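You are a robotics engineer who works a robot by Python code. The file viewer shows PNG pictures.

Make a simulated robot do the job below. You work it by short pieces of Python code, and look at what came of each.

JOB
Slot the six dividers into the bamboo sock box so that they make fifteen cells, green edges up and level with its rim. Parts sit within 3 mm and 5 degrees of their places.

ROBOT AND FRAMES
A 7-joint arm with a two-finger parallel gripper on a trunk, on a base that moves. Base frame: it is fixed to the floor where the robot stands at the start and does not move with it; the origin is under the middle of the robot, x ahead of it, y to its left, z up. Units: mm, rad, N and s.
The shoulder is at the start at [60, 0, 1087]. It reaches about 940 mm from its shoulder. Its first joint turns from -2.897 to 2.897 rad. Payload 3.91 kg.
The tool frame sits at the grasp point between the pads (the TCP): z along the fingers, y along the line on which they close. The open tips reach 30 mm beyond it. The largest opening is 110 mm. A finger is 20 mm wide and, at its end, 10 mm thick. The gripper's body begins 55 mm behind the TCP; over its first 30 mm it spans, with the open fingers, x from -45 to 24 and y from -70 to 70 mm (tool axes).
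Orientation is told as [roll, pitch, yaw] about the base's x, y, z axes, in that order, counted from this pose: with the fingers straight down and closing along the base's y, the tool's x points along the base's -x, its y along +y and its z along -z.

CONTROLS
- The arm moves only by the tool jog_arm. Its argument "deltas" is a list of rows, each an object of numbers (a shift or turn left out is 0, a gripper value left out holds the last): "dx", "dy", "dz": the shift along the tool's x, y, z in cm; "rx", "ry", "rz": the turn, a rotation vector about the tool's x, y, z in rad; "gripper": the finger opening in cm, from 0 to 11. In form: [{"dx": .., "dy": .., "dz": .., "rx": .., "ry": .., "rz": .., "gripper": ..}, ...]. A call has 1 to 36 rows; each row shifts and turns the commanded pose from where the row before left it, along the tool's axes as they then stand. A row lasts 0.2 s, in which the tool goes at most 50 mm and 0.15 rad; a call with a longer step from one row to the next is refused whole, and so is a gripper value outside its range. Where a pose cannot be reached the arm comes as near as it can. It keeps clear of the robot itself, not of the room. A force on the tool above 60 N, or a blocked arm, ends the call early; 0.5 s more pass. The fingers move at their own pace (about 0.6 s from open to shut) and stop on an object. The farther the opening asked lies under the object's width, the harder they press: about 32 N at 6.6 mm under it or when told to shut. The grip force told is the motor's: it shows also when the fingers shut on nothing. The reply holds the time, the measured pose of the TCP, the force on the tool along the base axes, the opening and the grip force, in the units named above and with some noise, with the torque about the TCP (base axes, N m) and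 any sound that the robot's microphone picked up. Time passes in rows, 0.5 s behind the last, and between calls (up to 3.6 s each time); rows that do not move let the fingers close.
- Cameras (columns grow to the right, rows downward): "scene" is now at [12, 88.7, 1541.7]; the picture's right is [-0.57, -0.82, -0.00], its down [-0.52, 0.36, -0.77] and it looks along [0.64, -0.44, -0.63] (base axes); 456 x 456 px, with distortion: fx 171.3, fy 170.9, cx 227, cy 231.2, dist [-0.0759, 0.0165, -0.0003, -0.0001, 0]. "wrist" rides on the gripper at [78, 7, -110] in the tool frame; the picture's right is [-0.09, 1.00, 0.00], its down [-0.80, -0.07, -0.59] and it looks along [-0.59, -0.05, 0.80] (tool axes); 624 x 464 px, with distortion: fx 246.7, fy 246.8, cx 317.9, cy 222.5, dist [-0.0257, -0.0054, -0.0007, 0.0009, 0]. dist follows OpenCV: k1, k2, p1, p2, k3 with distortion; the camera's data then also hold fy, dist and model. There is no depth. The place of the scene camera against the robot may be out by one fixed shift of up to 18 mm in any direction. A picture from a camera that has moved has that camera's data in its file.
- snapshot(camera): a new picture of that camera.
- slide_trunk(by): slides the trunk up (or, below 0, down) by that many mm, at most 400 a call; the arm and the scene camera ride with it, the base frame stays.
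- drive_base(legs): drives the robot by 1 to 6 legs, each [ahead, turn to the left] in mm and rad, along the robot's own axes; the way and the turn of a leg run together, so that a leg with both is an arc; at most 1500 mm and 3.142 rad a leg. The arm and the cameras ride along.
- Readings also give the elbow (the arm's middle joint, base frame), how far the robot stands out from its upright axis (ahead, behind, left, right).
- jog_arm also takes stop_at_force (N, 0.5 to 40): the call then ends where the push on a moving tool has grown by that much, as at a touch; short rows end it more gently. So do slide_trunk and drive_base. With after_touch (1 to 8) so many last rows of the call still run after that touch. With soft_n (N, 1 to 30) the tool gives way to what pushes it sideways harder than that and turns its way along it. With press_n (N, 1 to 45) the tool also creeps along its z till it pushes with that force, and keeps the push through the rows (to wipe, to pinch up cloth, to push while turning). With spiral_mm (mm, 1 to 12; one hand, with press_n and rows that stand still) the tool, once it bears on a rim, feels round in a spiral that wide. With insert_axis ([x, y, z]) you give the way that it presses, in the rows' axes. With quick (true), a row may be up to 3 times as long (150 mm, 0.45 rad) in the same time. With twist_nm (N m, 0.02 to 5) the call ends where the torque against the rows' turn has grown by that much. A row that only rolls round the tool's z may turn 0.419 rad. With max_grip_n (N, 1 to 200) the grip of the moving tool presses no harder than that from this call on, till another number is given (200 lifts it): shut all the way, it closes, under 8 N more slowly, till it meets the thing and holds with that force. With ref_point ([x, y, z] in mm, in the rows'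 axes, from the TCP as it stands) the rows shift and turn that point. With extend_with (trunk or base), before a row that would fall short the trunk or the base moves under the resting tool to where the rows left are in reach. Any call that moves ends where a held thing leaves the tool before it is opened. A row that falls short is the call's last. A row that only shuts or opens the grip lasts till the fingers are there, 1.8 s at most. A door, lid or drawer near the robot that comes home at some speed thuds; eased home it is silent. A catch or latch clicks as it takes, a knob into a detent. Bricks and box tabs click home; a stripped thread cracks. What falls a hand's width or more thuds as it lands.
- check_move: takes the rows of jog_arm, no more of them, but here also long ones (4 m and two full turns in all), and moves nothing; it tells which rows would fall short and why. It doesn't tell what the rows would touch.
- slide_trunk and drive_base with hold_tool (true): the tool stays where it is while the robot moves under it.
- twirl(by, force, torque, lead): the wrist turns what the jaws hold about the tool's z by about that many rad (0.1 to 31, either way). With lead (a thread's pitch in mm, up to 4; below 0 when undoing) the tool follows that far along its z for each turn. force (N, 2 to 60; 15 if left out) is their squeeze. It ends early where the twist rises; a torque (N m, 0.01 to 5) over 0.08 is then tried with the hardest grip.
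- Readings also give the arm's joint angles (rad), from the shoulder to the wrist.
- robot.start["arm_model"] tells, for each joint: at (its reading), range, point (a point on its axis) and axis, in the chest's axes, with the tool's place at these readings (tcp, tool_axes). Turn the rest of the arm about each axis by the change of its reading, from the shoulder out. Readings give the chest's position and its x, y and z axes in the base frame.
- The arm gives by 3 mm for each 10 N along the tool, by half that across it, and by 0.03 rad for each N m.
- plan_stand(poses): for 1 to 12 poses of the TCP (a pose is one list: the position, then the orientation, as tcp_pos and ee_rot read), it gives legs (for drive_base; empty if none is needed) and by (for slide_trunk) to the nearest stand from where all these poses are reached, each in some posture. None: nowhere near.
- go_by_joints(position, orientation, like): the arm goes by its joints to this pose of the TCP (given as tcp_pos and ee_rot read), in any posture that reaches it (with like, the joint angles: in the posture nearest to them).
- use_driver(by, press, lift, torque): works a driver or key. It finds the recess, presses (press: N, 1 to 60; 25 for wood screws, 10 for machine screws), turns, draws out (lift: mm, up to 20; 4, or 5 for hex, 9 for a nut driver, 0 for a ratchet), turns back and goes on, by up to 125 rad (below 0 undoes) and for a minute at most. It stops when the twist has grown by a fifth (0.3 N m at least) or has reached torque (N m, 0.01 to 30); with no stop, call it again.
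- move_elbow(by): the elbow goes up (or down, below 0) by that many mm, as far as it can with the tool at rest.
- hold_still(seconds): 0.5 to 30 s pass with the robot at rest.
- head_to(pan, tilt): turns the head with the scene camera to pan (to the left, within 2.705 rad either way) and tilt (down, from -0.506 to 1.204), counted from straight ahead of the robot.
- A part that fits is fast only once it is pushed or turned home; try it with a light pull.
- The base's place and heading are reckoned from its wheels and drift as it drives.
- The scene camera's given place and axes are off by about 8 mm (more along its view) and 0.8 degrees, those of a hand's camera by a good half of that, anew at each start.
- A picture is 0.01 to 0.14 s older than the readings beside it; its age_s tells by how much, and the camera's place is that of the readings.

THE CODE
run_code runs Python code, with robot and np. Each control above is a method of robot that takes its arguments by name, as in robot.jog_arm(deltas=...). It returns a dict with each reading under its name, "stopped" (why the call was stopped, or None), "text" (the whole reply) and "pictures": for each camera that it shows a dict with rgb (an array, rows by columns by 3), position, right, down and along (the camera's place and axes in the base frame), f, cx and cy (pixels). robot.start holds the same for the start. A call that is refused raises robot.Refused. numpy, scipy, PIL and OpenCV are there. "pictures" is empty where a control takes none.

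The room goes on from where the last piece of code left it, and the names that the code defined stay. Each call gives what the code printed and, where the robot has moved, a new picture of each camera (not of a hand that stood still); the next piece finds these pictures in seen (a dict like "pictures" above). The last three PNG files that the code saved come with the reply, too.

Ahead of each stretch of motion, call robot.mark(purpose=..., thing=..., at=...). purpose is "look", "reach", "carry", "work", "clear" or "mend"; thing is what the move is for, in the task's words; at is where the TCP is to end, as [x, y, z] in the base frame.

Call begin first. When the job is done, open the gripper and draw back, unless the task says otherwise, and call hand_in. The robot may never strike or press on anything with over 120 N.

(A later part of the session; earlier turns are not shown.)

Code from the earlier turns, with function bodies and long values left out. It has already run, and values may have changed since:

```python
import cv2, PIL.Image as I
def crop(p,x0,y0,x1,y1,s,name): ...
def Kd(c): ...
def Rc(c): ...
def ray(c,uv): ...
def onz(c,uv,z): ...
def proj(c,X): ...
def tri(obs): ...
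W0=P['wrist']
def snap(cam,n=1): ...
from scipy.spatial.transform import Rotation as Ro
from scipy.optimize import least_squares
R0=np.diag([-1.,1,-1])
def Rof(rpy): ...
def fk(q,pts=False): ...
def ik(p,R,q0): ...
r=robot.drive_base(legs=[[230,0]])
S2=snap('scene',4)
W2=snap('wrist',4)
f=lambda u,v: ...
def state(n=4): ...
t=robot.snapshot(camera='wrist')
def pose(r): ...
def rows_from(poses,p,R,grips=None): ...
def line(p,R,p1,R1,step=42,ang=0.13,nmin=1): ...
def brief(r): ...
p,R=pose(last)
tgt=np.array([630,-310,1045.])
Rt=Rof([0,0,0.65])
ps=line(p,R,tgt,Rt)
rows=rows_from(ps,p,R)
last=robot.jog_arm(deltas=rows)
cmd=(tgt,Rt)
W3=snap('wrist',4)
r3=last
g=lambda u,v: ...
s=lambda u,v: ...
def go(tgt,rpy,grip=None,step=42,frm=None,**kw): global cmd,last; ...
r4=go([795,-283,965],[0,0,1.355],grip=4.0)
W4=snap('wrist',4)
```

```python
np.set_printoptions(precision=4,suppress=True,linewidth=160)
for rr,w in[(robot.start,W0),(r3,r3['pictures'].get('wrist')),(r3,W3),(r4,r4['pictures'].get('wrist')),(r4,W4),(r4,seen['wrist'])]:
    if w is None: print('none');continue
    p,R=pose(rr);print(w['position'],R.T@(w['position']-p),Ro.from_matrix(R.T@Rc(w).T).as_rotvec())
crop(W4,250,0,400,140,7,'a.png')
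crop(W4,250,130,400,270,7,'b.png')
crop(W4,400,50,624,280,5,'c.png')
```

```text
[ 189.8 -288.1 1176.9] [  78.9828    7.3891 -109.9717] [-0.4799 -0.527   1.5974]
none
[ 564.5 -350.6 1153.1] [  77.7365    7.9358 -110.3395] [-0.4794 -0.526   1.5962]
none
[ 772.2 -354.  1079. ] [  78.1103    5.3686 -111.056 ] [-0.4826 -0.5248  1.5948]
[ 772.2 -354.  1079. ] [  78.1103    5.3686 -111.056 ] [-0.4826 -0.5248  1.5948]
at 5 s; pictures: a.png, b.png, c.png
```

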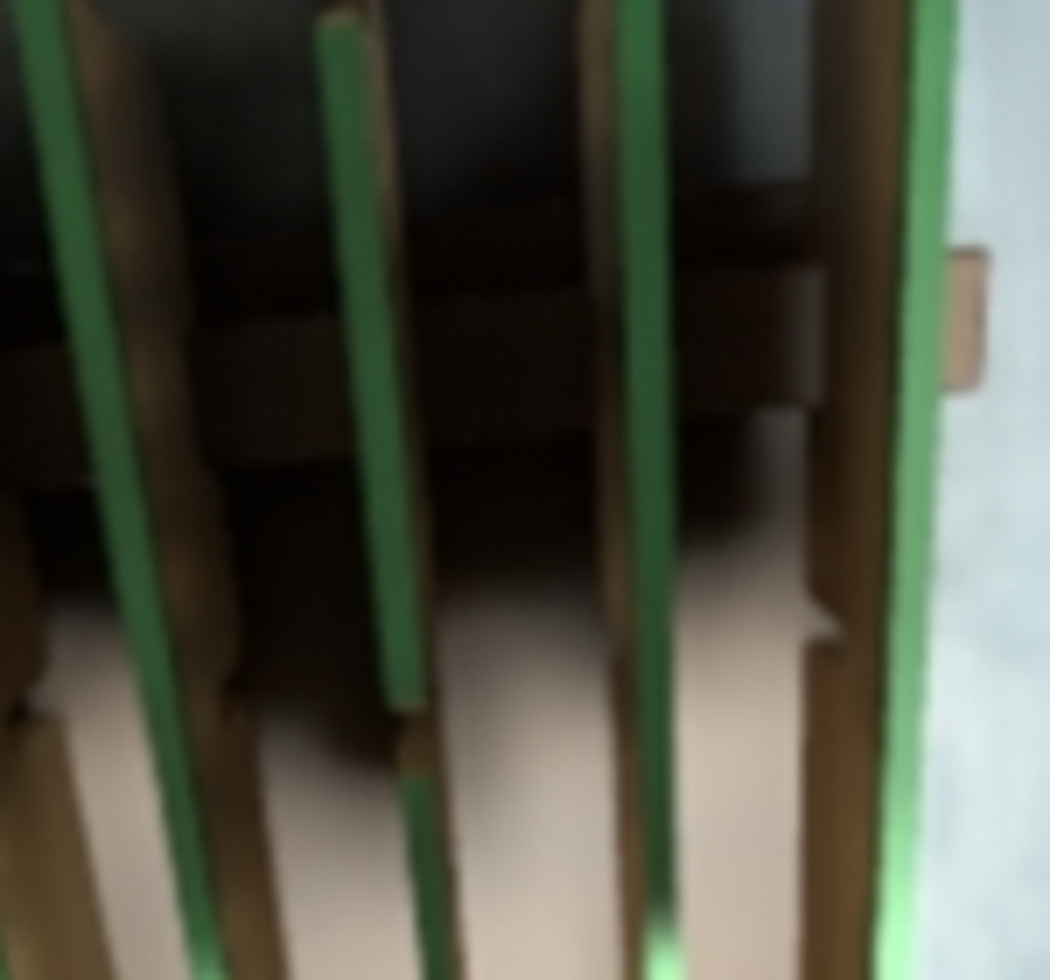

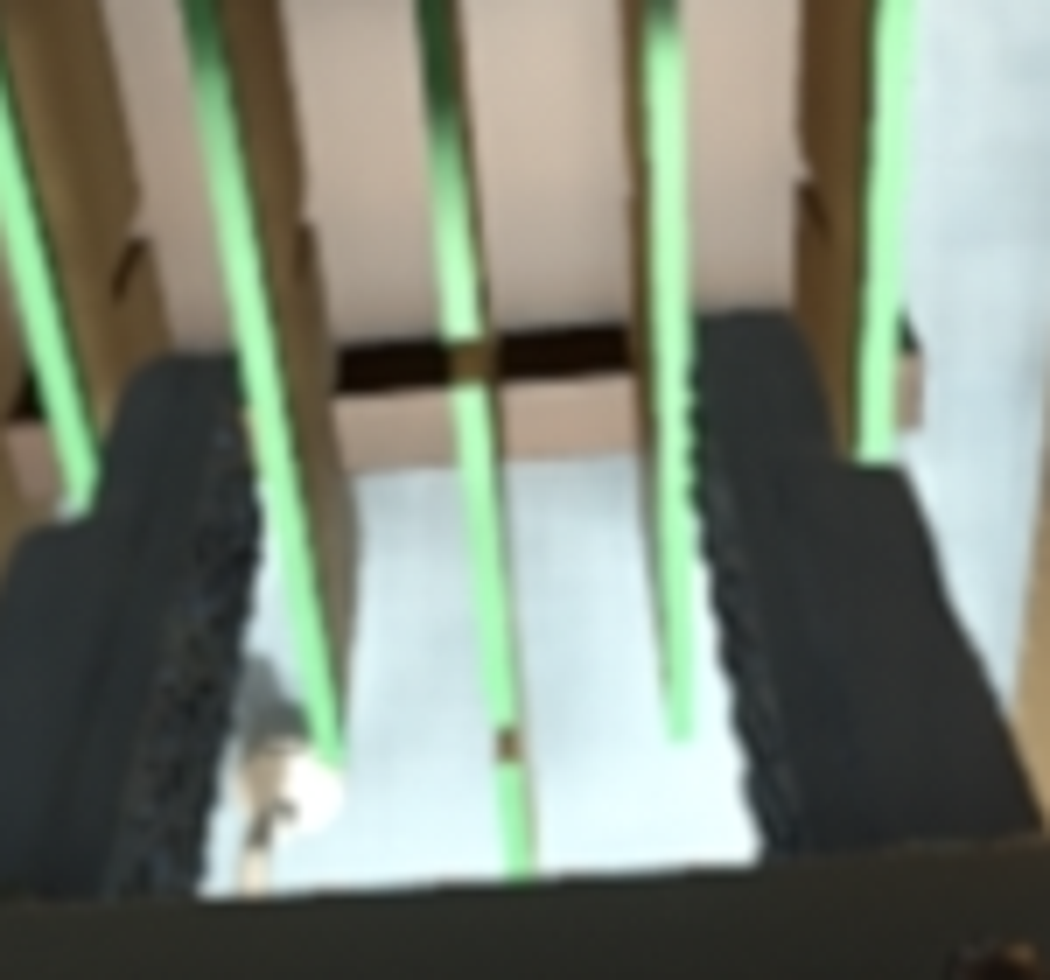

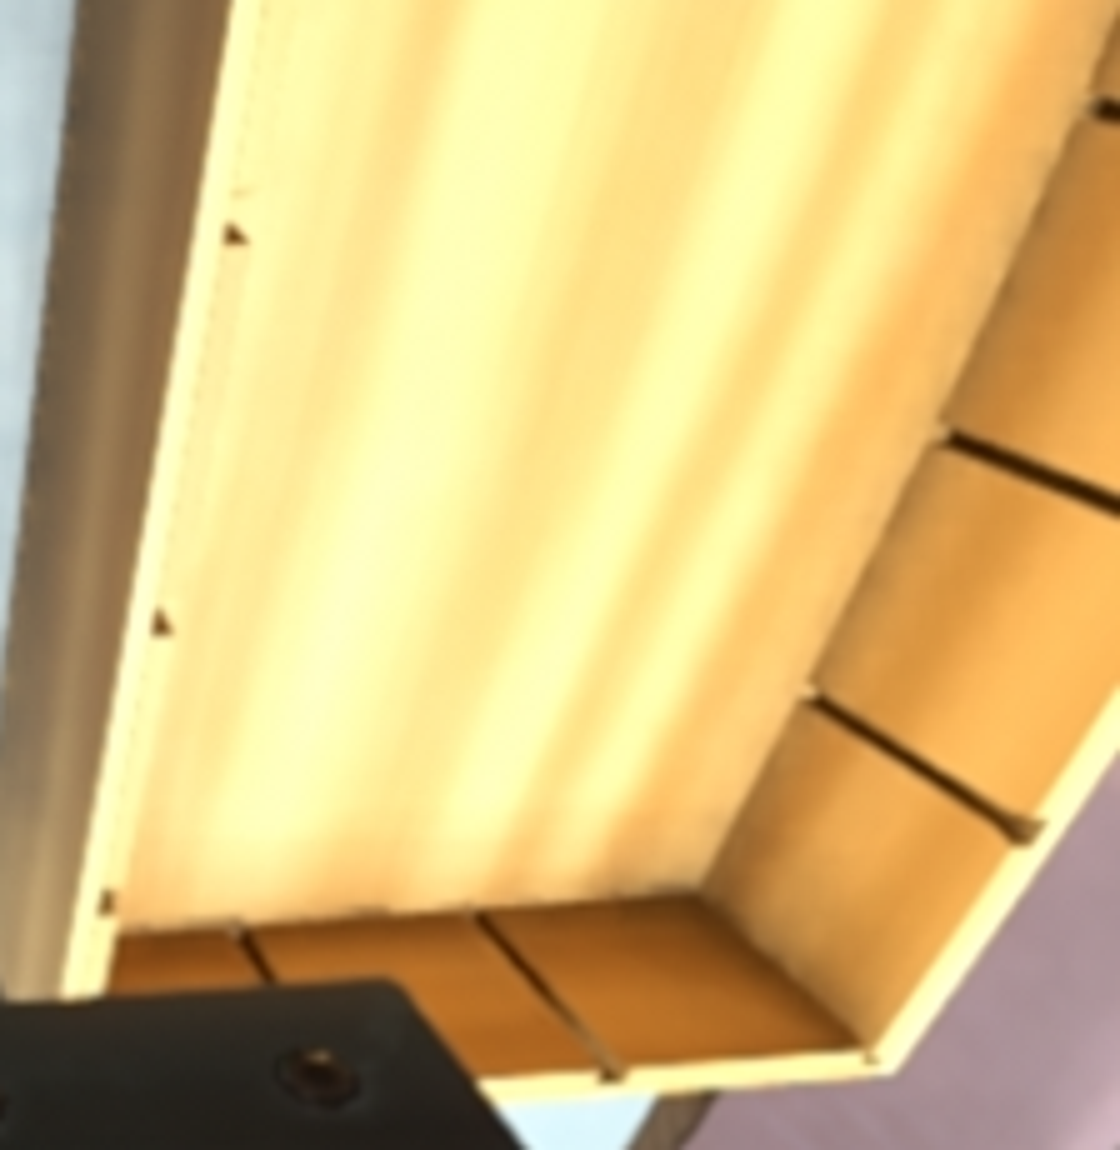

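```python
crop(W3,195,0,415,255,5,'a.png')
crop(W3,395,0,560,210,6,'b.png')
def gam(c,gm=0.5): return (255*(c['rgbf']/255)**gm).astype(np.uint8)
crop(gam(W3),110,160,530,400,3.5,'c.png')
```

```text
at 5 s; pictures: a.png, b.png, c.png
```

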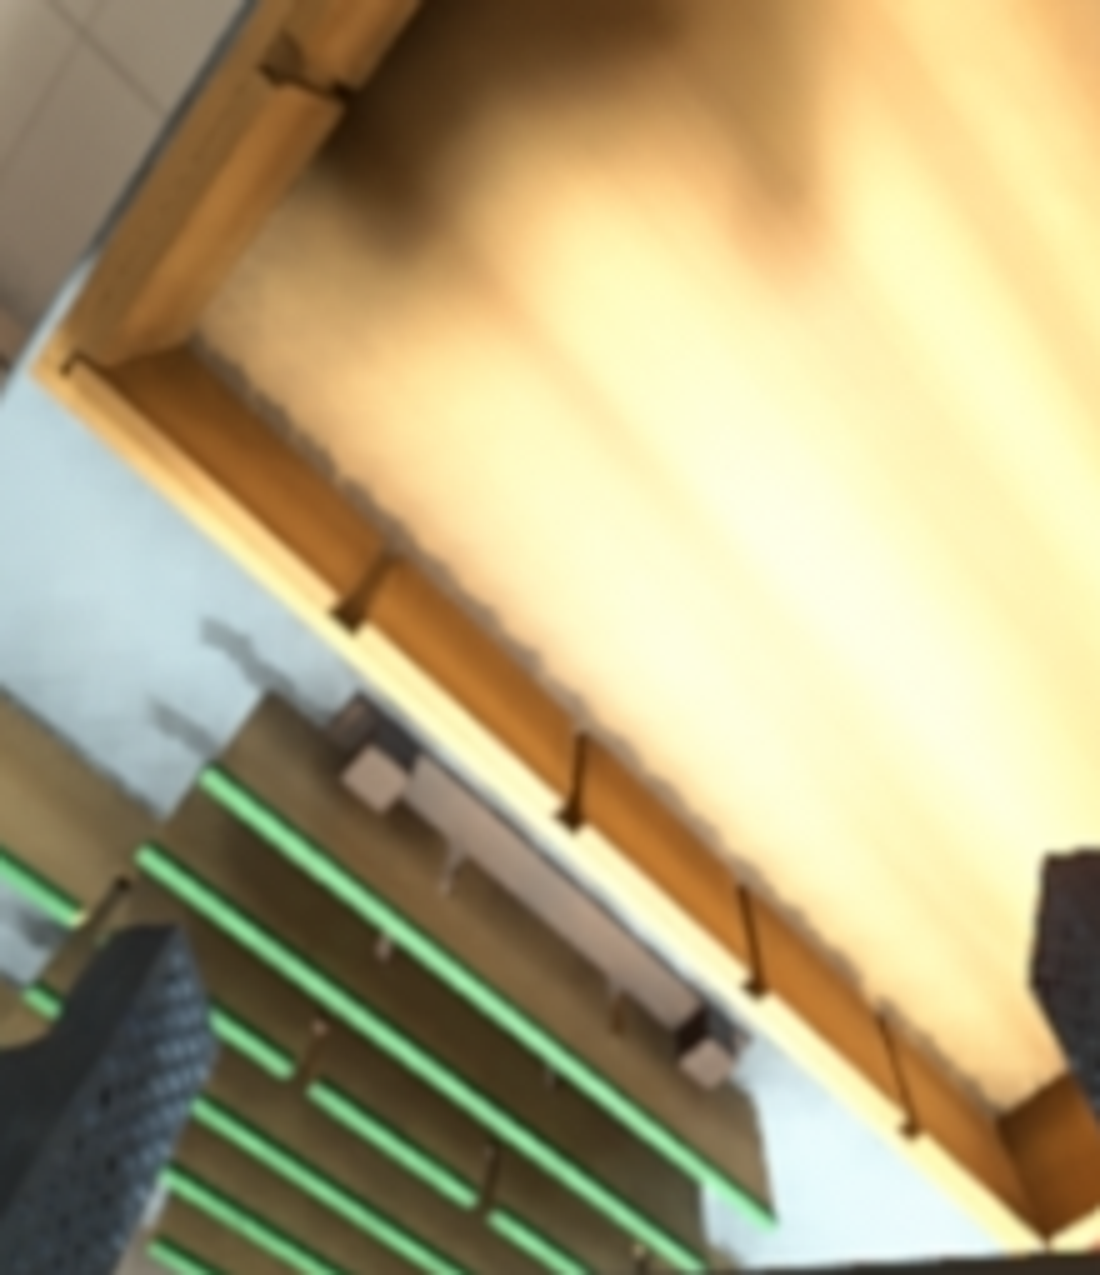

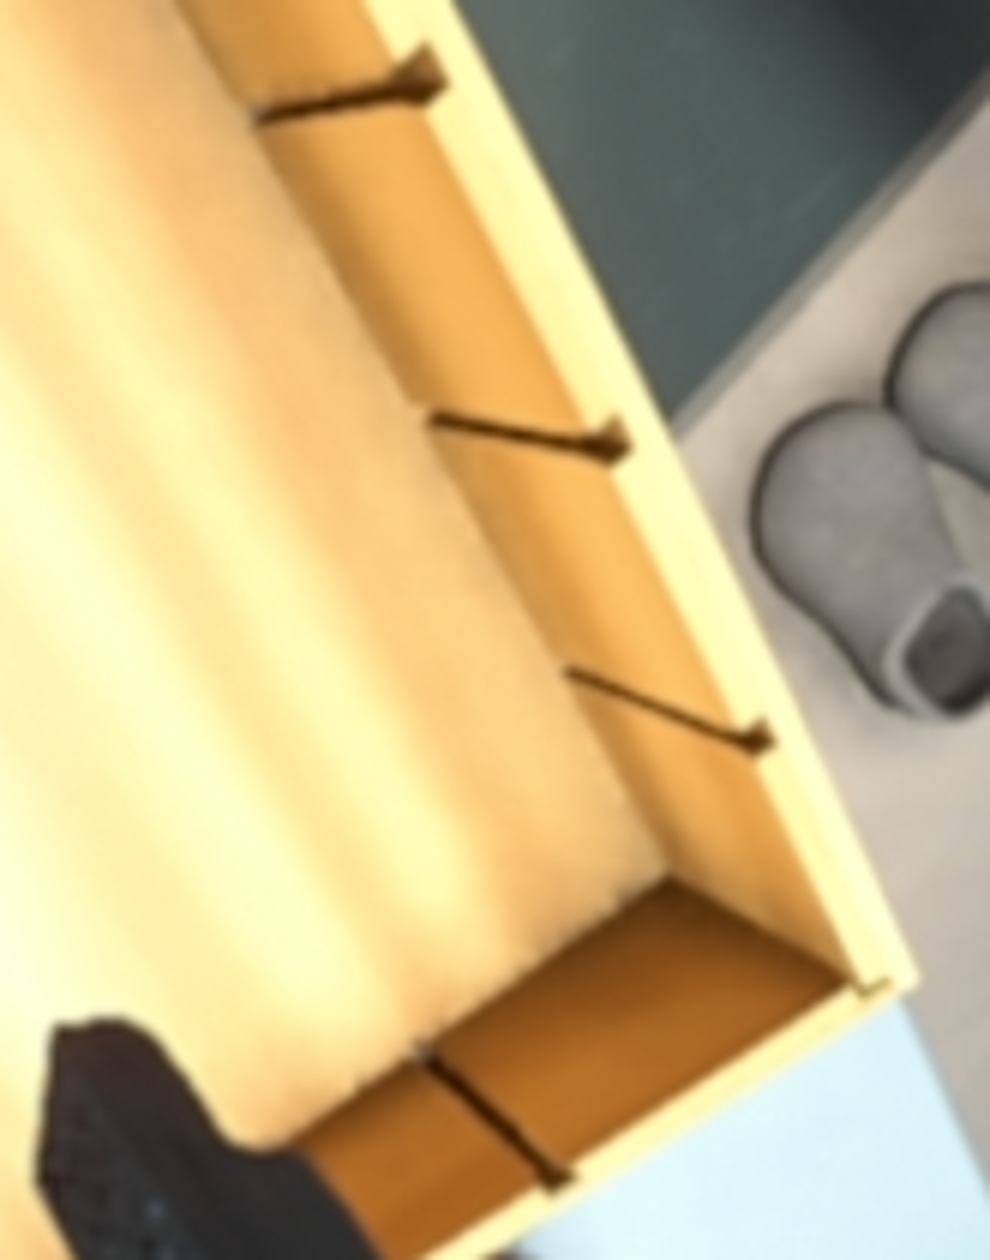

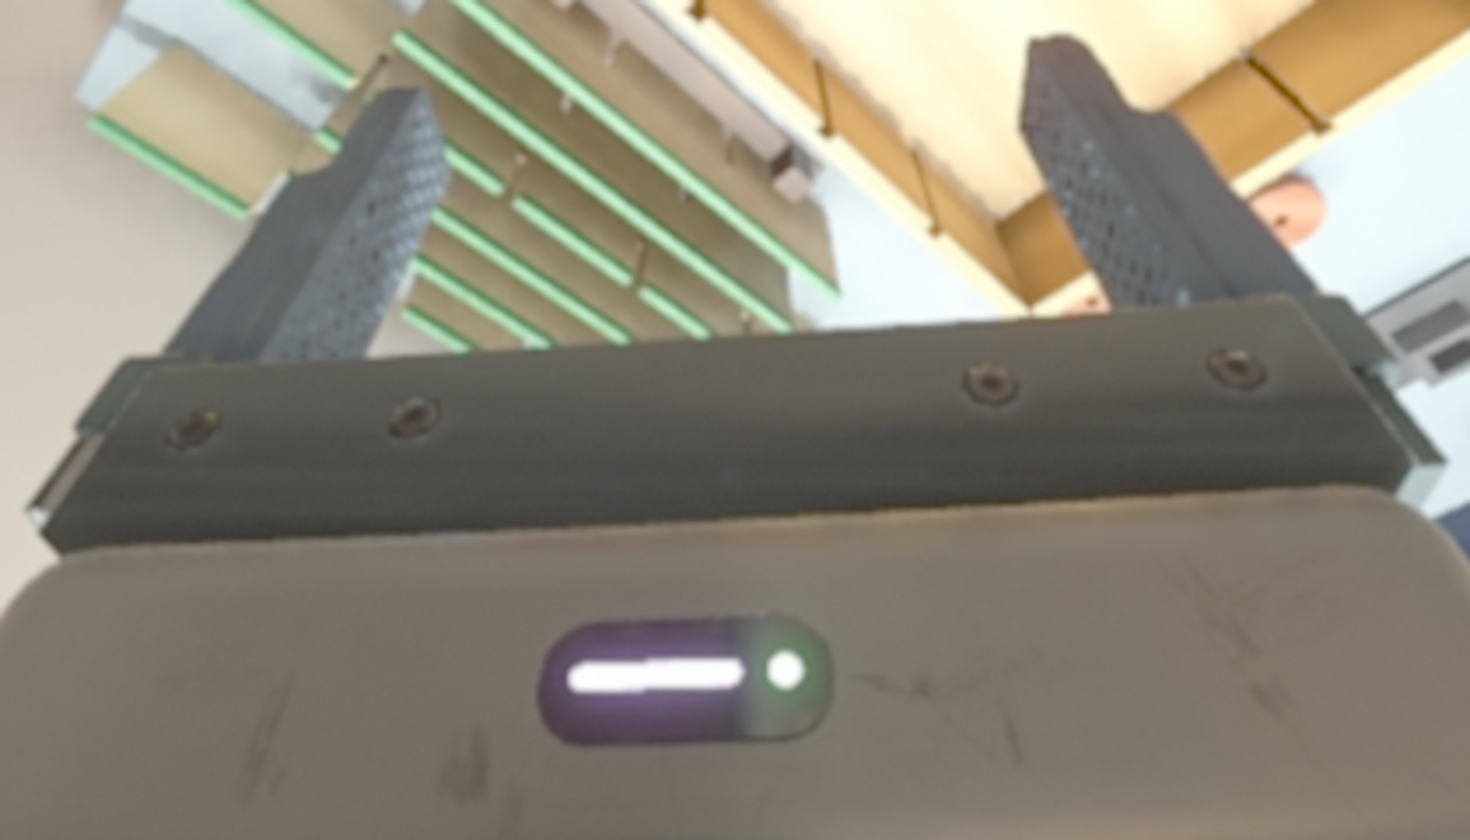

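```python
Xp=np.array([78.2,7.3,-110.1]);XR=Ro.from_rotvec([-0.4797,-0.5265,1.5968]).as_matrix() # nominal cam in tool
def toolpose(w):
    Rw=Ro.from_matrix(Rc(w).T).as_matrix();R=Rw@XR.T;return np.array(w['position'])-R@Xp,R
def cp(x0,y0,s): return lambda u,v:(x0+u/s-.5,y0+v/s-.5)
OBS=[]
def add(i,c,d): 
    for n,uv in d.items(): OBS.append((i,n,c(*uv)))
VIEWS={0:W0,2:W2,3:W3,4:W4}
add(0,cp(240,160,4),dict(o_nr=(107,264)))
add(2,cp(220,50,6),dict(o_nr=(37,85),o_fr=(108,1060),b_r1=(87,510),b_r2=(107,805),b_n1=(456,172),b_n2=(823,225),b_f1=(393,1072),b_f2=(652,1098),b_f3=(903,1122),i_fr=(140,1027),d_fr=(200,905),g_f1=(415,928),g_f2=(646,955),g_f3=(868,980),g_r1=(175,441),g_r2=(186,703)))
add(2,cp(380,80,6),dict(o_nl=(908,188),b_n3=(215,99),b_n4=(549,154),b_l1=(690,535),b_l2=(543,787),b_f4=(184,967),i_nl=(835,238),g_l1=(542,436),g_l2=(418,668)))
add(3,cp(195,0,5),dict(o_fr=(31,372),b_r2=(274,51),b_f1=(341,622),b_f2=(565,825),b_f3=(754,993),b_f4=(908,1135),i_fl=(1046,1240),d_fl=(1000,1118),g_f1=(389,560),g_f2=(583,733),g_f3=(743,884),g_f4=(881,1009),g_r2=(348,97),
   L1_2=(301,1081),L1_3=(484,1210),L1_1=(90,928)))
add(3,cp(395,0,6),dict(b_n2=(439,63),b_n3=(626,431),b_n4=(770,731),o_nl=(919,983),i_nl=(850,983),d_nl=(670,876),b_l1=(562,1187),g_n2=(257,120),g_n3=(430,418),g_n4=(567,671),g_l1=(424,1057)))
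add(3,cp(125,120,5),dict(L1_0=(192,153),L2_0=(53,375),L2_1=(288,514)))
add(4,cp(400,50,5),dict(o_nl=(893,1073),i_nl=(862,1047),d_nl=(702,893),b_l1=(612,1082),b_n4=(1035,835),g_n4=(808,699),g_n3=(947,435),g_n2=(1095,106),g_l1=(478,915),g_l2=(242,932)))
add(4,cp(250,0,7),dict(L1_2=(410,742)))
add(4,cp(250,130,7),dict(L1_3=(464,366),L1_4=(508,744)))
add(4,cp(160,0,3),dict(L2_1=(46,40),L2_2=(143,349),L2_3=(213,565)))
c=cp(110,160,3.5);c4=cp(250,130,7)
TOBS=[('s',-2,c(193,429)),('s',-1,c(413,417)),('s',1,c(991,384)),('s',2,c(1236,369)),('f',(1,-55.1),c(422,88)),('f',(1,55.1),c(1031,41)),('f',(-1,-55.1),c(448,178)),('f',(-1,55.1),c(1021,125)),('f',(1,-20.15),c4(240,355)),('f',(1,20.15),c4(697,315))]
PAR=dict(hx=(0,4),hy=(0,4),hz=(0,4),ha=(0,.008),hb=(0,.008),hc=(0,.008),bx=(579,50),by=(-236,50),bz=(853,50),th=(-.216,1),A=(116,50),B=(187,50),t=(9,5),gd=(4,3),pu=(72,20),pv=(72,20),H=(60,30),
  L1x=(797,50),L1y=(-282,50),L2x=(885,50),L2y=(-302,50),Lz=(853,50),Lth=(-.216,1),LL=(180,30),sx=(20,20),sz=(-60,20),sy1=(35,30),sy2=(60,30),xt=(7,5),zt=(30,.7),yo=(0,1))
def addview(i,s=.3,a=.0012):
    for k in 'xyz':PAR[f'v{i}{k}']=(0,s)
    for k in 'abc':PAR[f'v{i}{k}']=(0,a)
addview(0,3,.004)
for i in(2,3,4):addview(i)
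def camof(w,q,i=None):
    p,R=toolpose(w)
    if i is not None:
        p=p+np.array([q[f'v{i}{k}'] for k in'xyz']);R=Ro.from_rotvec([q[f'v{i}{k}'] for k in'abc']).as_matrix()@R
    c=toolcam(q);Rw=R@Rc(c).T
    return dict(w,position=p+R@c['position'],right=Rw[:,0],down=Rw[:,1],along=Rw[:,2])
def toolcam(q):
    R=Ro.from_rotvec([q['ha'],q['hb'],q['hc']]).as_matrix()@XR
    return dict(W0,position=Xp+[q['hx'],q['hy'],q['hz']],right=R[:,0],down=R[:,1],along=R[:,2])
def boxw(q,u,v,w=0):
    c,s=np.cos(q['th']),np.sin(q['th']);return np.array([q['bx']+c*u-s*v,q['by']+s*u+c*v,q['bz']+w])
def pt(n,q):
    k,m=n.split('_')
    if k in('L1','L2'):
        j=int(m);v=-q['LL'] if j==0 else q['LL'] if j==5 else (j-2.5)*q['pv']
        return np.array([q[k+'x']-np.sin(q['Lth'])*v,q[k+'y']+np.cos(q['Lth'])*v,q['Lz']])
    ins={'o':0,'i':q['t'],'d':q['t'],'g':q['t'],'b':q['t']-q['gd']}[k];w=-q['H'] if k in'dg' else 0
    A,B=q['A']-ins,q['B']-ins
    if m[1] in'rl': return boxw(q,A*(1 if m[0]=='f' else -1),B*(1 if m[1]=='l' else -1),w)
    j=int(m[1])
    if m[0] in'nf': return boxw(q,A*(1 if m[0]=='f' else -1),(j-2.5)*q['pv'],w)
    return boxw(q,(j-1.5)*q['pu'],B*(1 if m[0]=='l' else -1),w)
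def BA(show=True):
    names=list(PAR);x0=np.array([PAR[n][0] for n in names],float);sg=np.array([PAR[n][1] for n in names],float)
    def res(x):
        q=dict(zip(names,x0+x*sg));C={i:camof(w,q,i) for i,w in VIEWS.items()};o=[]
        for i,n,uv in OBS:o+=list((proj(C[i],pt(n,q))[0]-uv)/(0.7 if n[0] in'dg' else .35))
        tc=toolcam(q)
        for k,a,uv in TOBS:
            X=[q['sx'],np.sign(a)*q[f'sy{abs(a)}'],q['sz']] if k=='s' else [a[0]*q['xt'],a[1]+np.sign(a[1])*q['yo'],q['zt']]
            o+=list((proj(tc,X)[0]-uv)/(.4 if k=='s' else .7))
        return np.r_[o,x]
    s=least_squares(res,np.zeros(len(x0)),loss='soft_l1',f_scale=2)
    sd=np.sqrt(np.diag(np.linalg.inv(s.jac.T@s.jac)))*sg;q=dict(zip(names,x0+s.x*sg))
    if show:
        print(', '.join(f'{n}={q[n]:.4f}±{e:.4f}' if abs(e)<.02 else f'{n}={q[n]:.2f}±{e:.2f}' for n,e in zip(names,sd)))
        r=s.fun[:2*(len(OBS)+len(TOBS))].reshape(-1,2);print('rms',r.std(),[(o[:2],x.round(1)) for o,x in zip(OBS+TOBS,r) if abs(x).max()>2])
    return q
Q=BA()
p,R=toolpose(W4);print(p,Ro.from_matrix(R@R0).as_euler('xyz'))
```

```text
hx=1.54±0.74, hy=-0.08±0.40, hz=-3.30±1.41, ha=-0.0023±0.0013, hb=-0.0018±0.0016, hc=-0.0047±0.0019, bx=578.74±0.52, by=-233.94±0.40, bz=856.16±1.36, th=-0.2126±0.0020, A=115.14±0.34, B=187.04±0.50, t=10.58±0.23, gd=5.44±0.21, pu=72.05±0.41, pv=72.04±0.20, H=64.18±0.48, L1x=799.54±0.51, L1y=-281.22±0.64, L2x=887.20±0.65, L2y=-300.64±0.78, Lz=853.11±1.39, Lth=-0.2131±0.0029, LL=180.28±0.60, sx=25.45±1.90, sz=-64.79±1.91, sy1=24.21±0.92, sy2=43.98±1.66, xt=9.41±0.37, zt=30.10±0.69, yo=0.91±0.42, v0x=-0.01±2.03, v0y=0.47±1.46, v0z=-0.16±2.48, v0a=0.0002±0.0038, v0b=0.0000±0.0038, v0c=0.0001±0.0039, v2x=-0.03±0.28, v2y=0.39±0.35, v2z=0.21±0.27, v2a=0.0008±0.0011, v2b=0.0002±0.0011,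 v2c=0.0015±0.0010, v3x=0.25±0.27, v3y=-0.30±0.27, v3z=-0.05±0.24, v3a=-0.0002±0.0010, v3b=-0.0009±0.0011, v3c=-0.0002±0.0009, v4x=-0.21±0.31, v4y=-0.06±0.28, v4z=-0.14±0.27, v4a=-0.0005±0.0011, v4b=-0.0003±0.0011, v4c=-0.0003±0.0009
rms 1.071326532697908 [((2, 'i_fr'), array([1.9, 2.3])), ((2, 'i_nl'), array([ 0.1, -2.1])), ((3, 'g_f1'), array([ 1.8, -4.7])), ((3, 'g_f2'), array([ 0.3, -2.3])), ((4, 'o_nl'), array([-2.6, -1.1])), ((4, 'i_nl'), array([ 5. , -0.5])), (('f', (-1, -55.1)), array([ 0.7, -2.6])), (('f', (-1, 55.1)), array([-0.4,  2.3]))]
[ 795.8017 -279.8039  968.4177] [0.0021 0.006  1.3537]
at 5 s; pictures: none, as the robot has not moved
```

```python
LOG=[]
def now():
    w=robot.snapshot(camera='wrist')['pictures']['wrist'];return toolpose(w)
def rpy(R): return Ro.from_matrix(R@R0).as_euler('xyz')
def ease(p,R,p1,R1,step=42,ang=0.13,nmin=2):
    w=Ro.from_matrix(R1@R.T).as_rotvec()
    n=max(nmin,int(np.ceil(1.5*max(np.linalg.norm(p1-p)/step,np.linalg.norm(w)/ang))))
    S=np.arange(1,n+1)/n;S=3*S**2-2*S**3
    return [(p+(p1-p)*s,Ro.from_rotvec(w*s).as_matrix()@R) for s in S]
def run(ps,p,R,grips=None,**kw):
    global last
    last=robot.jog_arm(deltas=rows_from(ps,p,R,grips),**kw);brief(last)
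    for l in last['text'].split('\n'):
        if 'sound' in l or 'heard' in l: print(l)
    p1,R1=now();LOG.append((p,R,ps[-1][0],ps[-1][1],p1,R1))
    print('now',p1.round(1),rpy(R1),'err',(p1-ps[-1][0]).round(1),Ro.from_matrix(R1@ps[-1][1].T).as_rotvec());return last
def go(tgt,o,grip=None,step=42,nmin=2,**kw):
    p,R=now();ps=ease(p,R,np.array(tgt,float),Rof(o),step,nmin=nmin)
    return run(ps,p,R,[grip]*len(ps),**kw)
YL=np.pi/2+Q['Lth']
r=go([Q['L1x'],Q['L1y'],895],[0,0,YL],grip=1.8,step=30)
W5=snap('wrist',4)
crop(gam(W5,.7),200,0,440,270,4,'a.png')
```

```text
{'stopped': None, 't': 6.4, 'tcp_pos': [798.2, -284.9, 892.4], 'ee_rot': [-0.002, -0.001, 1.359], 'contact_force': [-1.0, 0.0, 0.2], 'moment': [0.02, -0.01, -0.01], 'opening': 18.1, 'grip_force': 0.0, 'joint angles': [-1.981, -1.215, -1.979, 1.504, -1.161, 1.213, -1.166]}
now [ 798.9 -284.7  892.6] [-0.0001 -0.0015  1.36  ] err [-0.6 -3.5 -2.4] [ 0.0014 -0.0004  0.0023]
at 6 s; pictures: scene, wrist, a.png
```

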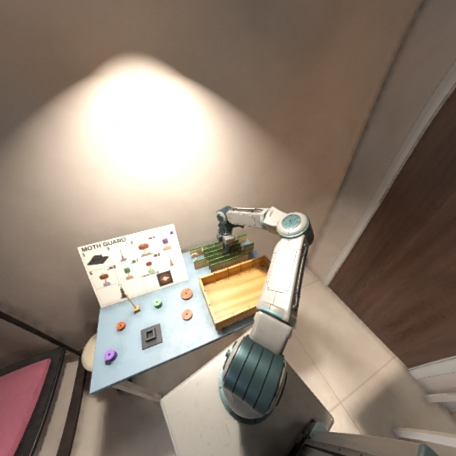

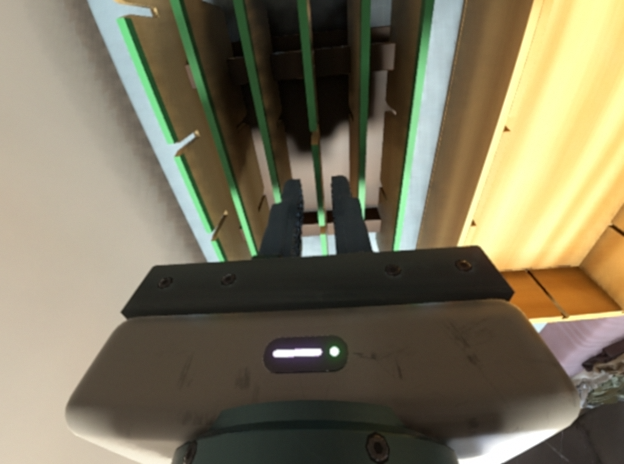

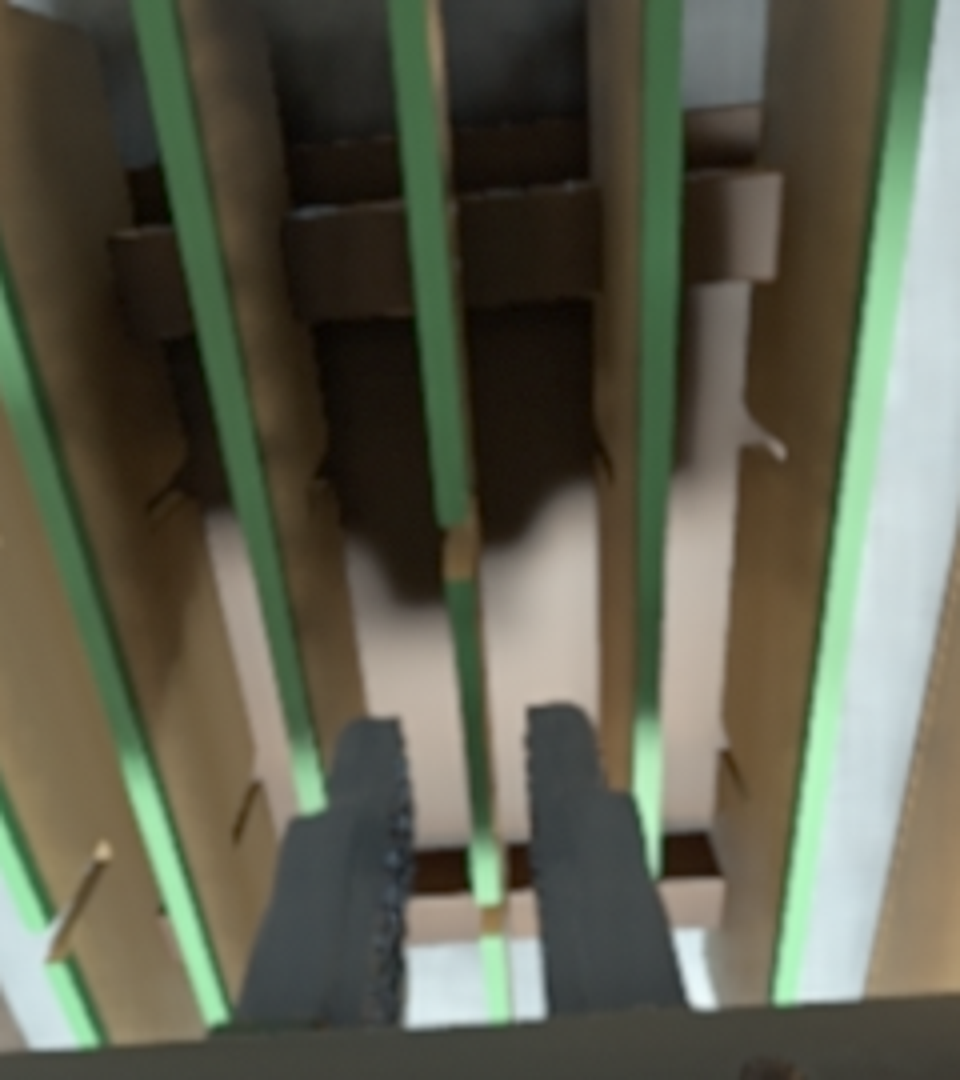

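```python
def overlay(w,q,i,names,box,s,fn,gm=1,extra=None):
    c=camof(w,q,i);x0,y0,x1,y1=box
    im=np.array(I.fromarray(gam(w,gm)).crop(box).resize((int((x1-x0)*s),int((y1-y0)*s)),I.BICUBIC))
    X=[pt(n,q) for n in names]+(list(extra) if extra is not None else [])
    for x in X:
        if (x-c['position'])@c['along']<20: continue
        u=(proj(c,x)[0]+.5-[x0,y0])*s
        if abs(u).max()<5000: cv2.circle(im,(int(u[0]),int(u[1])),2,(0,0,255),-1)
    I.fromarray(im).save(fn)
ALL=[k+'_'+m for k in'oid' for m in('nr','nl','fr','fl')]+[k+'_'+m for k in'bg' for m in'n1 n2 n3 n4 f1 f2 f3 f4 l1 l2 r1 r2'.split()]
LN=[f'L{k}_{j}' for k in(1,2) for j in range(6)]
overlay(W5,Q,None,ALL,(440,100,624,330),5,'a.png')
overlay(W5,Q,None,LN,(100,0,360,270),4,'b.png',.7)
```

```text
at 6 s; pictures: a.png, b.png
```

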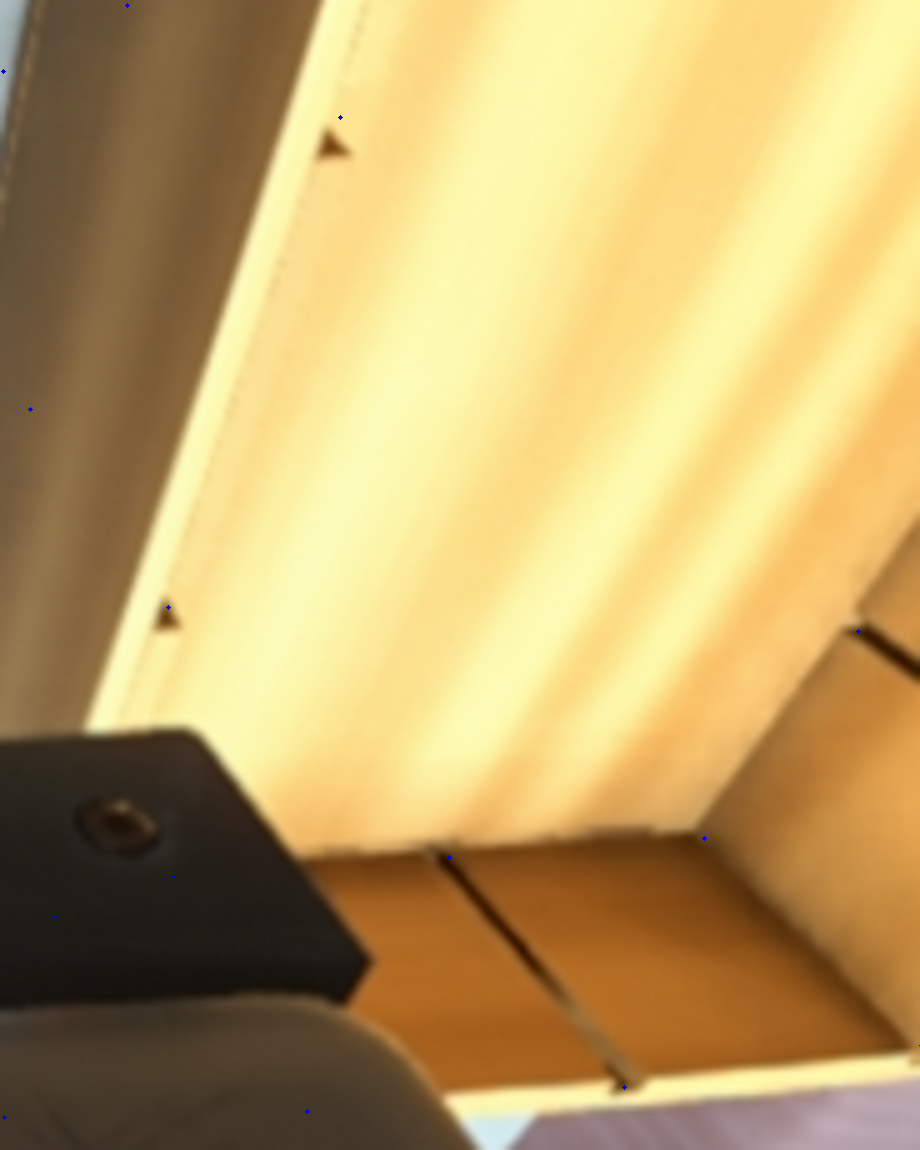

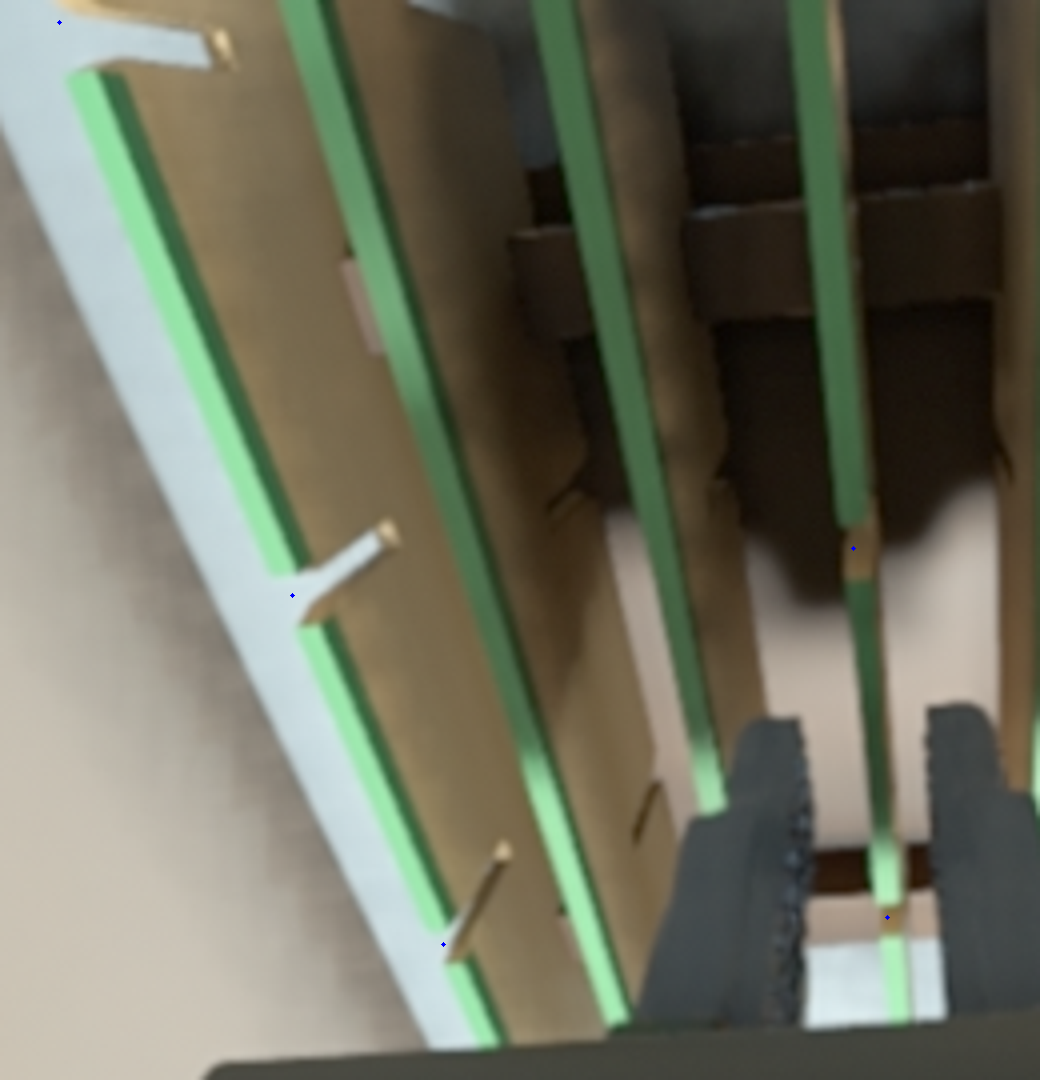

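```python
VIEWS[5]=W5;addview(5)
add(5,cp(100,0,4),dict(L1_2=(855,552),L1_3=(889,920),L2_2=(296,599),L2_3=(445,945),L2_1=(62,32)))
add(5,cp(440,100,5),dict(b_l1=(628,1090),d_nl=(700,832),g_l1=(444,855),g_n4=(857,628)))
c5=cp(100,0,4);TOBS+=[('f',(1,-9.05),c5(799,718)),('f',(1,9.05),c5(928,708))]
OBS[:]=[o for o in OBS if o[:2] not in[(4,'i_nl'),(3,'g_f1')]]
Q=BA();YL=np.pi/2+Q['Lth']
r=go([Q['L1x'],Q['L1y'],Q['Lz']-2],[0,0,YL],step=20)
W6=snap('wrist',4)
overlay(W6,Q,None,LN,(200,0,440,270),4,'b.png',.7)
```

```text
hx=1.89±0.60, hy=0.08±0.35, hz=-4.01±1.20, ha=-0.0021±0.0012, hb=-0.0016±0.0014, hc=-0.0045±0.0017, bx=578.29±0.42, by=-234.02±0.36, bz=856.97±1.20, th=-0.2126±0.0019, A=115.10±0.28, B=186.97±0.40, t=10.49±0.23, gd=5.34±0.21, pu=71.98±0.40, pv=72.04±0.17, H=65.13±0.42, L1x=799.32±0.36, L1y=-281.20±0.54, L2x=887.19±0.47, L2y=-300.69±0.64, Lz=853.50±1.21, Lth=-0.2126±0.0024, LL=180.46±0.52, sx=24.86±1.66, sz=-64.64±1.68, sy1=24.63±0.80, sy2=44.76±1.44, xt=9.45±0.36, zt=30.11±0.70, yo=1.20±0.29, v0x=0.05±2.01, v0y=0.43±1.45, v0z=-0.10±2.47, v0a=0.0002±0.0038, v0b=0.0000±0.0038, v0c=0.0001±0.0039, v2x=-0.02±0.27, v2y=0.31±0.32, v2z=0.22±0.27, v2a=0.0007±0.0011, v2b=0.0003±0.0010, v2c=0.0016±0.0010, v3x=0.21±0.26, v3y=-0.20±0.25, v3z=-0.04±0.23, v3a=-0.0001±0.0009, v3b=-0.0010±0.0011, v3c=0.0001±0.0008, v4x=-0.21±0.25, v4y=0.19±0.25, v4z=-0.21±0.25, v4a=-0.0003±0.0010, v4b=-0.0005±0.0010, v4c=-0.0001±0.0008, v5x=0.02±0.24, v5y=-0.31±0.26, v5z=0.03±0.24, v5a=-0.0002±0.0011, v5b=0.0001±0.0011, v5c=-0.0006±0.0009
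rms 0.911225355544315 [((2, 'i_fr'), array([1.8, 2.5])), ((2, 'i_nl'), array([ 0.4, -2.2])), ((3, 'g_f2'), array([ 0.3, -2.6])), ((3, 'i_nl'), array([ 2. , -0.9])), ((3, 'g_n2'), array([-2.1, -0.1])), (('f', (-1, -55.1)), array([ 0.5, -2.6])), (('f', (-1, 55.1)), array([-0.5,  2.3]))]
{'stopped': None, 't': 7.6, 'tcp_pos': [800.3, -281.6, 852.7], 'ee_rot': [-0.002, -0.001, 1.359], 'contact_force': [-0.2, 0.7, 0.2], 'moment': [0.01, -0.03, -0.02], 'opening': 18.1, 'grip_force': 0.0, 'joint angles': [-2.0, -1.267, -2.023, 1.508, -1.208, 1.159, -1.138]}
now [ 799.8 -280.9  851.5] [ 0.0001 -0.0039  1.3579] err [0.5 0.3 0. ] [ 0.0038 -0.0007 -0.0003]
at 8 s; pictures: scene, wrist, b.png
```

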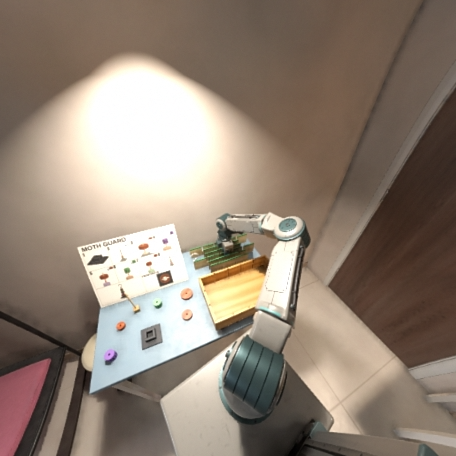

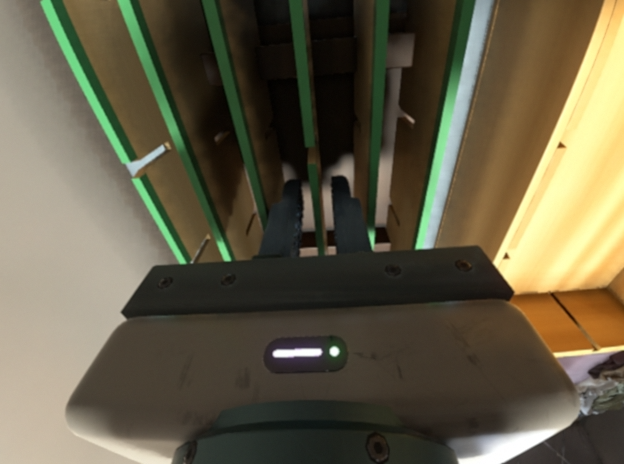

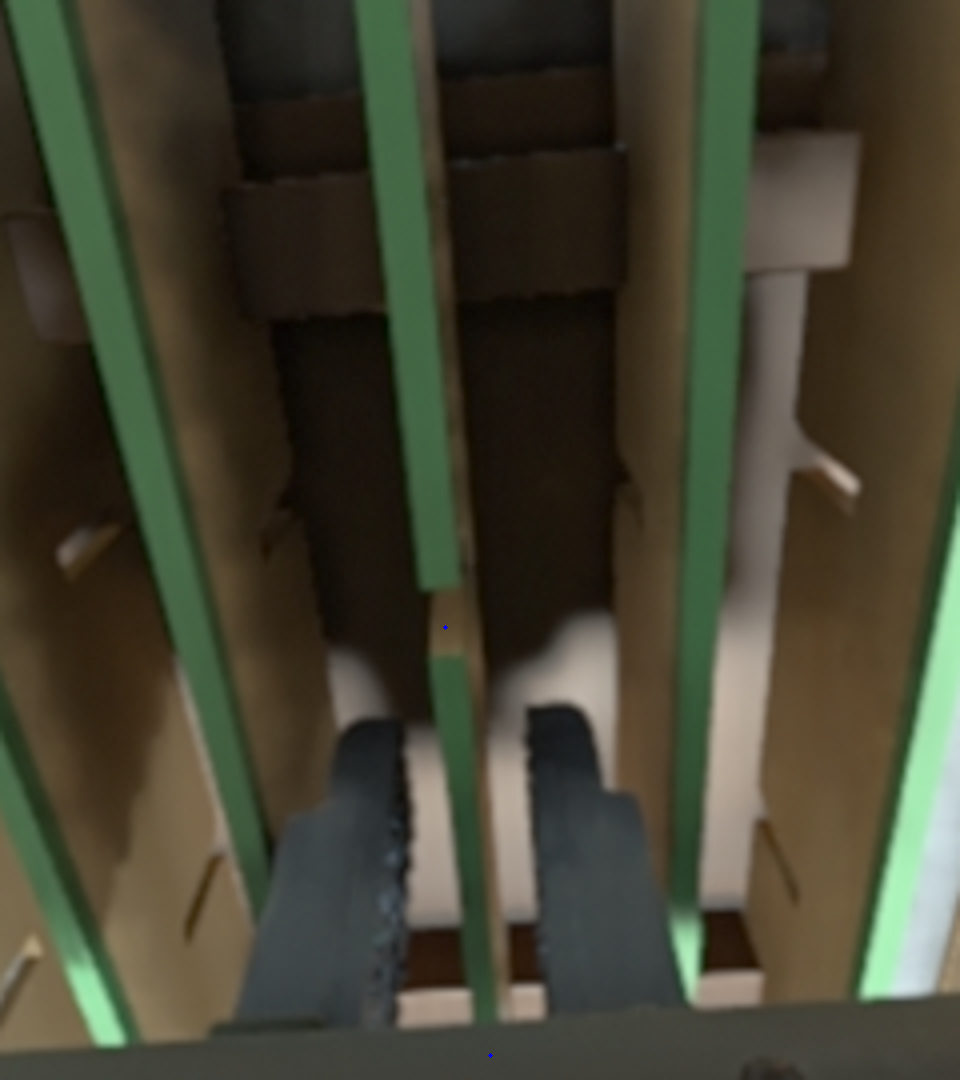

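```python
last=robot.jog_arm(deltas=[{'gripper':0}]);brief(last)
W7=snap('wrist',4);p,R=now();print(p,rpy(R))
overlay(W7,Q,None,LN,(200,0,440,270),4,'b.png',.7)
```

```text
{'stopped': None, 't': 8.1, 'tcp_pos': [799.9, -281.4, 852.8], 'ee_rot': [-0.002, -0.003, 1.359], 'contact_force': [-0.5, -0.4, 0.7], 'moment': [-0.07, 0.04, -0.04], 'opening': 3.6, 'grip_force': 32.2, 'joint angles': [-2.0, -1.267, -2.023, 1.51, -1.208, 1.159, -1.138]}
[ 799.4149 -280.7582  851.5195] [ 0.0006 -0.0041  1.3576]
at 8 s; pictures: scene, wrist, b.png
```

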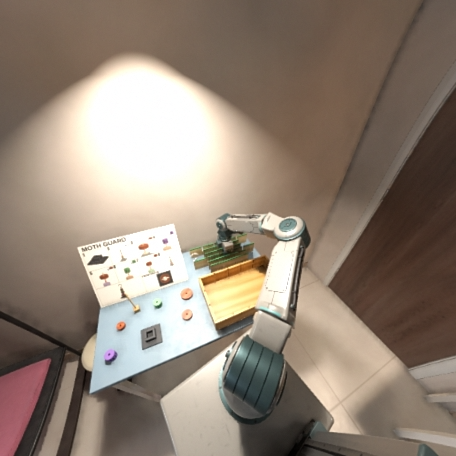

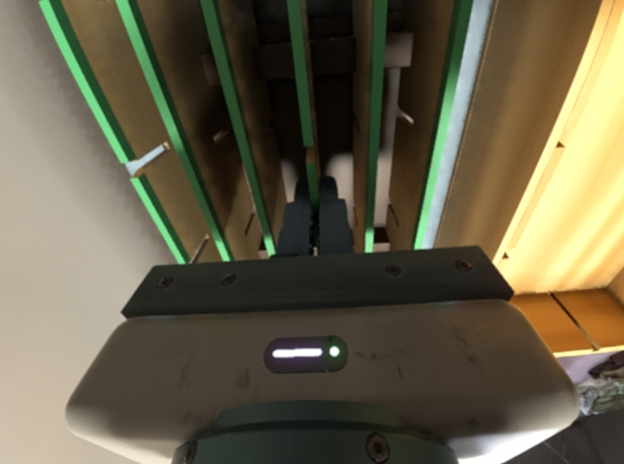

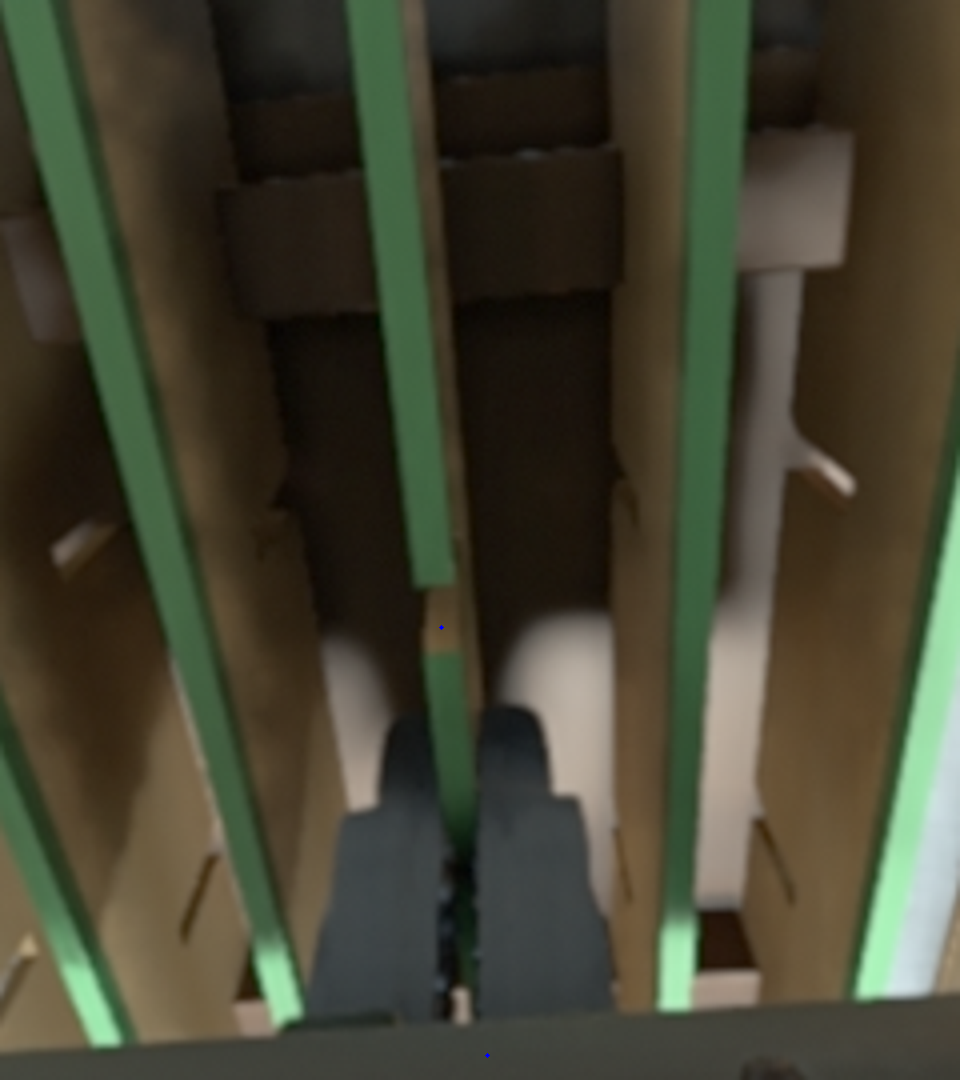

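```python
def ss(t): t=np.clip(t,0,1);return 3*t*t-2*t**3
def arc(p,R,p1,R1,ztop,zclear,nup=5,ndown=3):
    w=Ro.from_matrix(R1@R.T).as_rotvec();d=(p1-p)*[1,1,0]
    n=max(3,int(np.ceil(1.5*max(np.linalg.norm(d)/42,np.linalg.norm(w)/.14))))
    T=np.linspace(0,nup,200);t0=T[np.argmax(p[2]+(ztop-p[2])*ss(T/nup)>=zclear)]
    N=int(np.ceil(t0+n))+1;n=N-1-t0;ps=[]
    for k in range(1,N+1):
        s=ss((k-t0)/n);x=p+d*s;x[2]=p[2]+(ztop-p[2])*ss(k/nup)+(p1[2]-ztop)*ss((k-(N-ndown))/ndown)
        ps.append((x,Ro.from_rotvec(w*s).as_matrix()@R))
    return ps
pg,Rg=now()
tgt=boxw(Q,-Q['pu']/2,0,-2)
robot.mark(purpose="carry",thing="long divider",at=tgt.tolist())
ps=arc(pg,Rg,tgt+[0,0,74],Rg,945,927)
run(ps,pg,Rg)
W8=snap('wrist',4);S8=snap('scene',2)
overlay(W8,Q,None,ALL,(0,0,624,400),2.2,'a.png')
crop(S8,185,230,305,335,8,'b.png')
```

```text
{'stopped': None, 't': 11.5, 'tcp_pos': [542.9, -226.5, 929.7], 'ee_rot': [-0.002, -0.001, 1.359], 'contact_force': [0.2, -0.6, -0.6], 'moment': [-0.01, 0.01, 0.0], 'opening': 3.6, 'grip_force': 32.2, 'joint angles': [-1.321, -0.908, -1.77, 2.375, -1.182, 0.984, -0.99]}
now [ 543.3 -226.   928.9] [-0.0008 -0.0027  1.3586] err [ 0.2  0.4 -0.1] [-0.0017 -0.0011  0.001 ]
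at 12 s; pictures: scene, wrist, a.png, b.png
```

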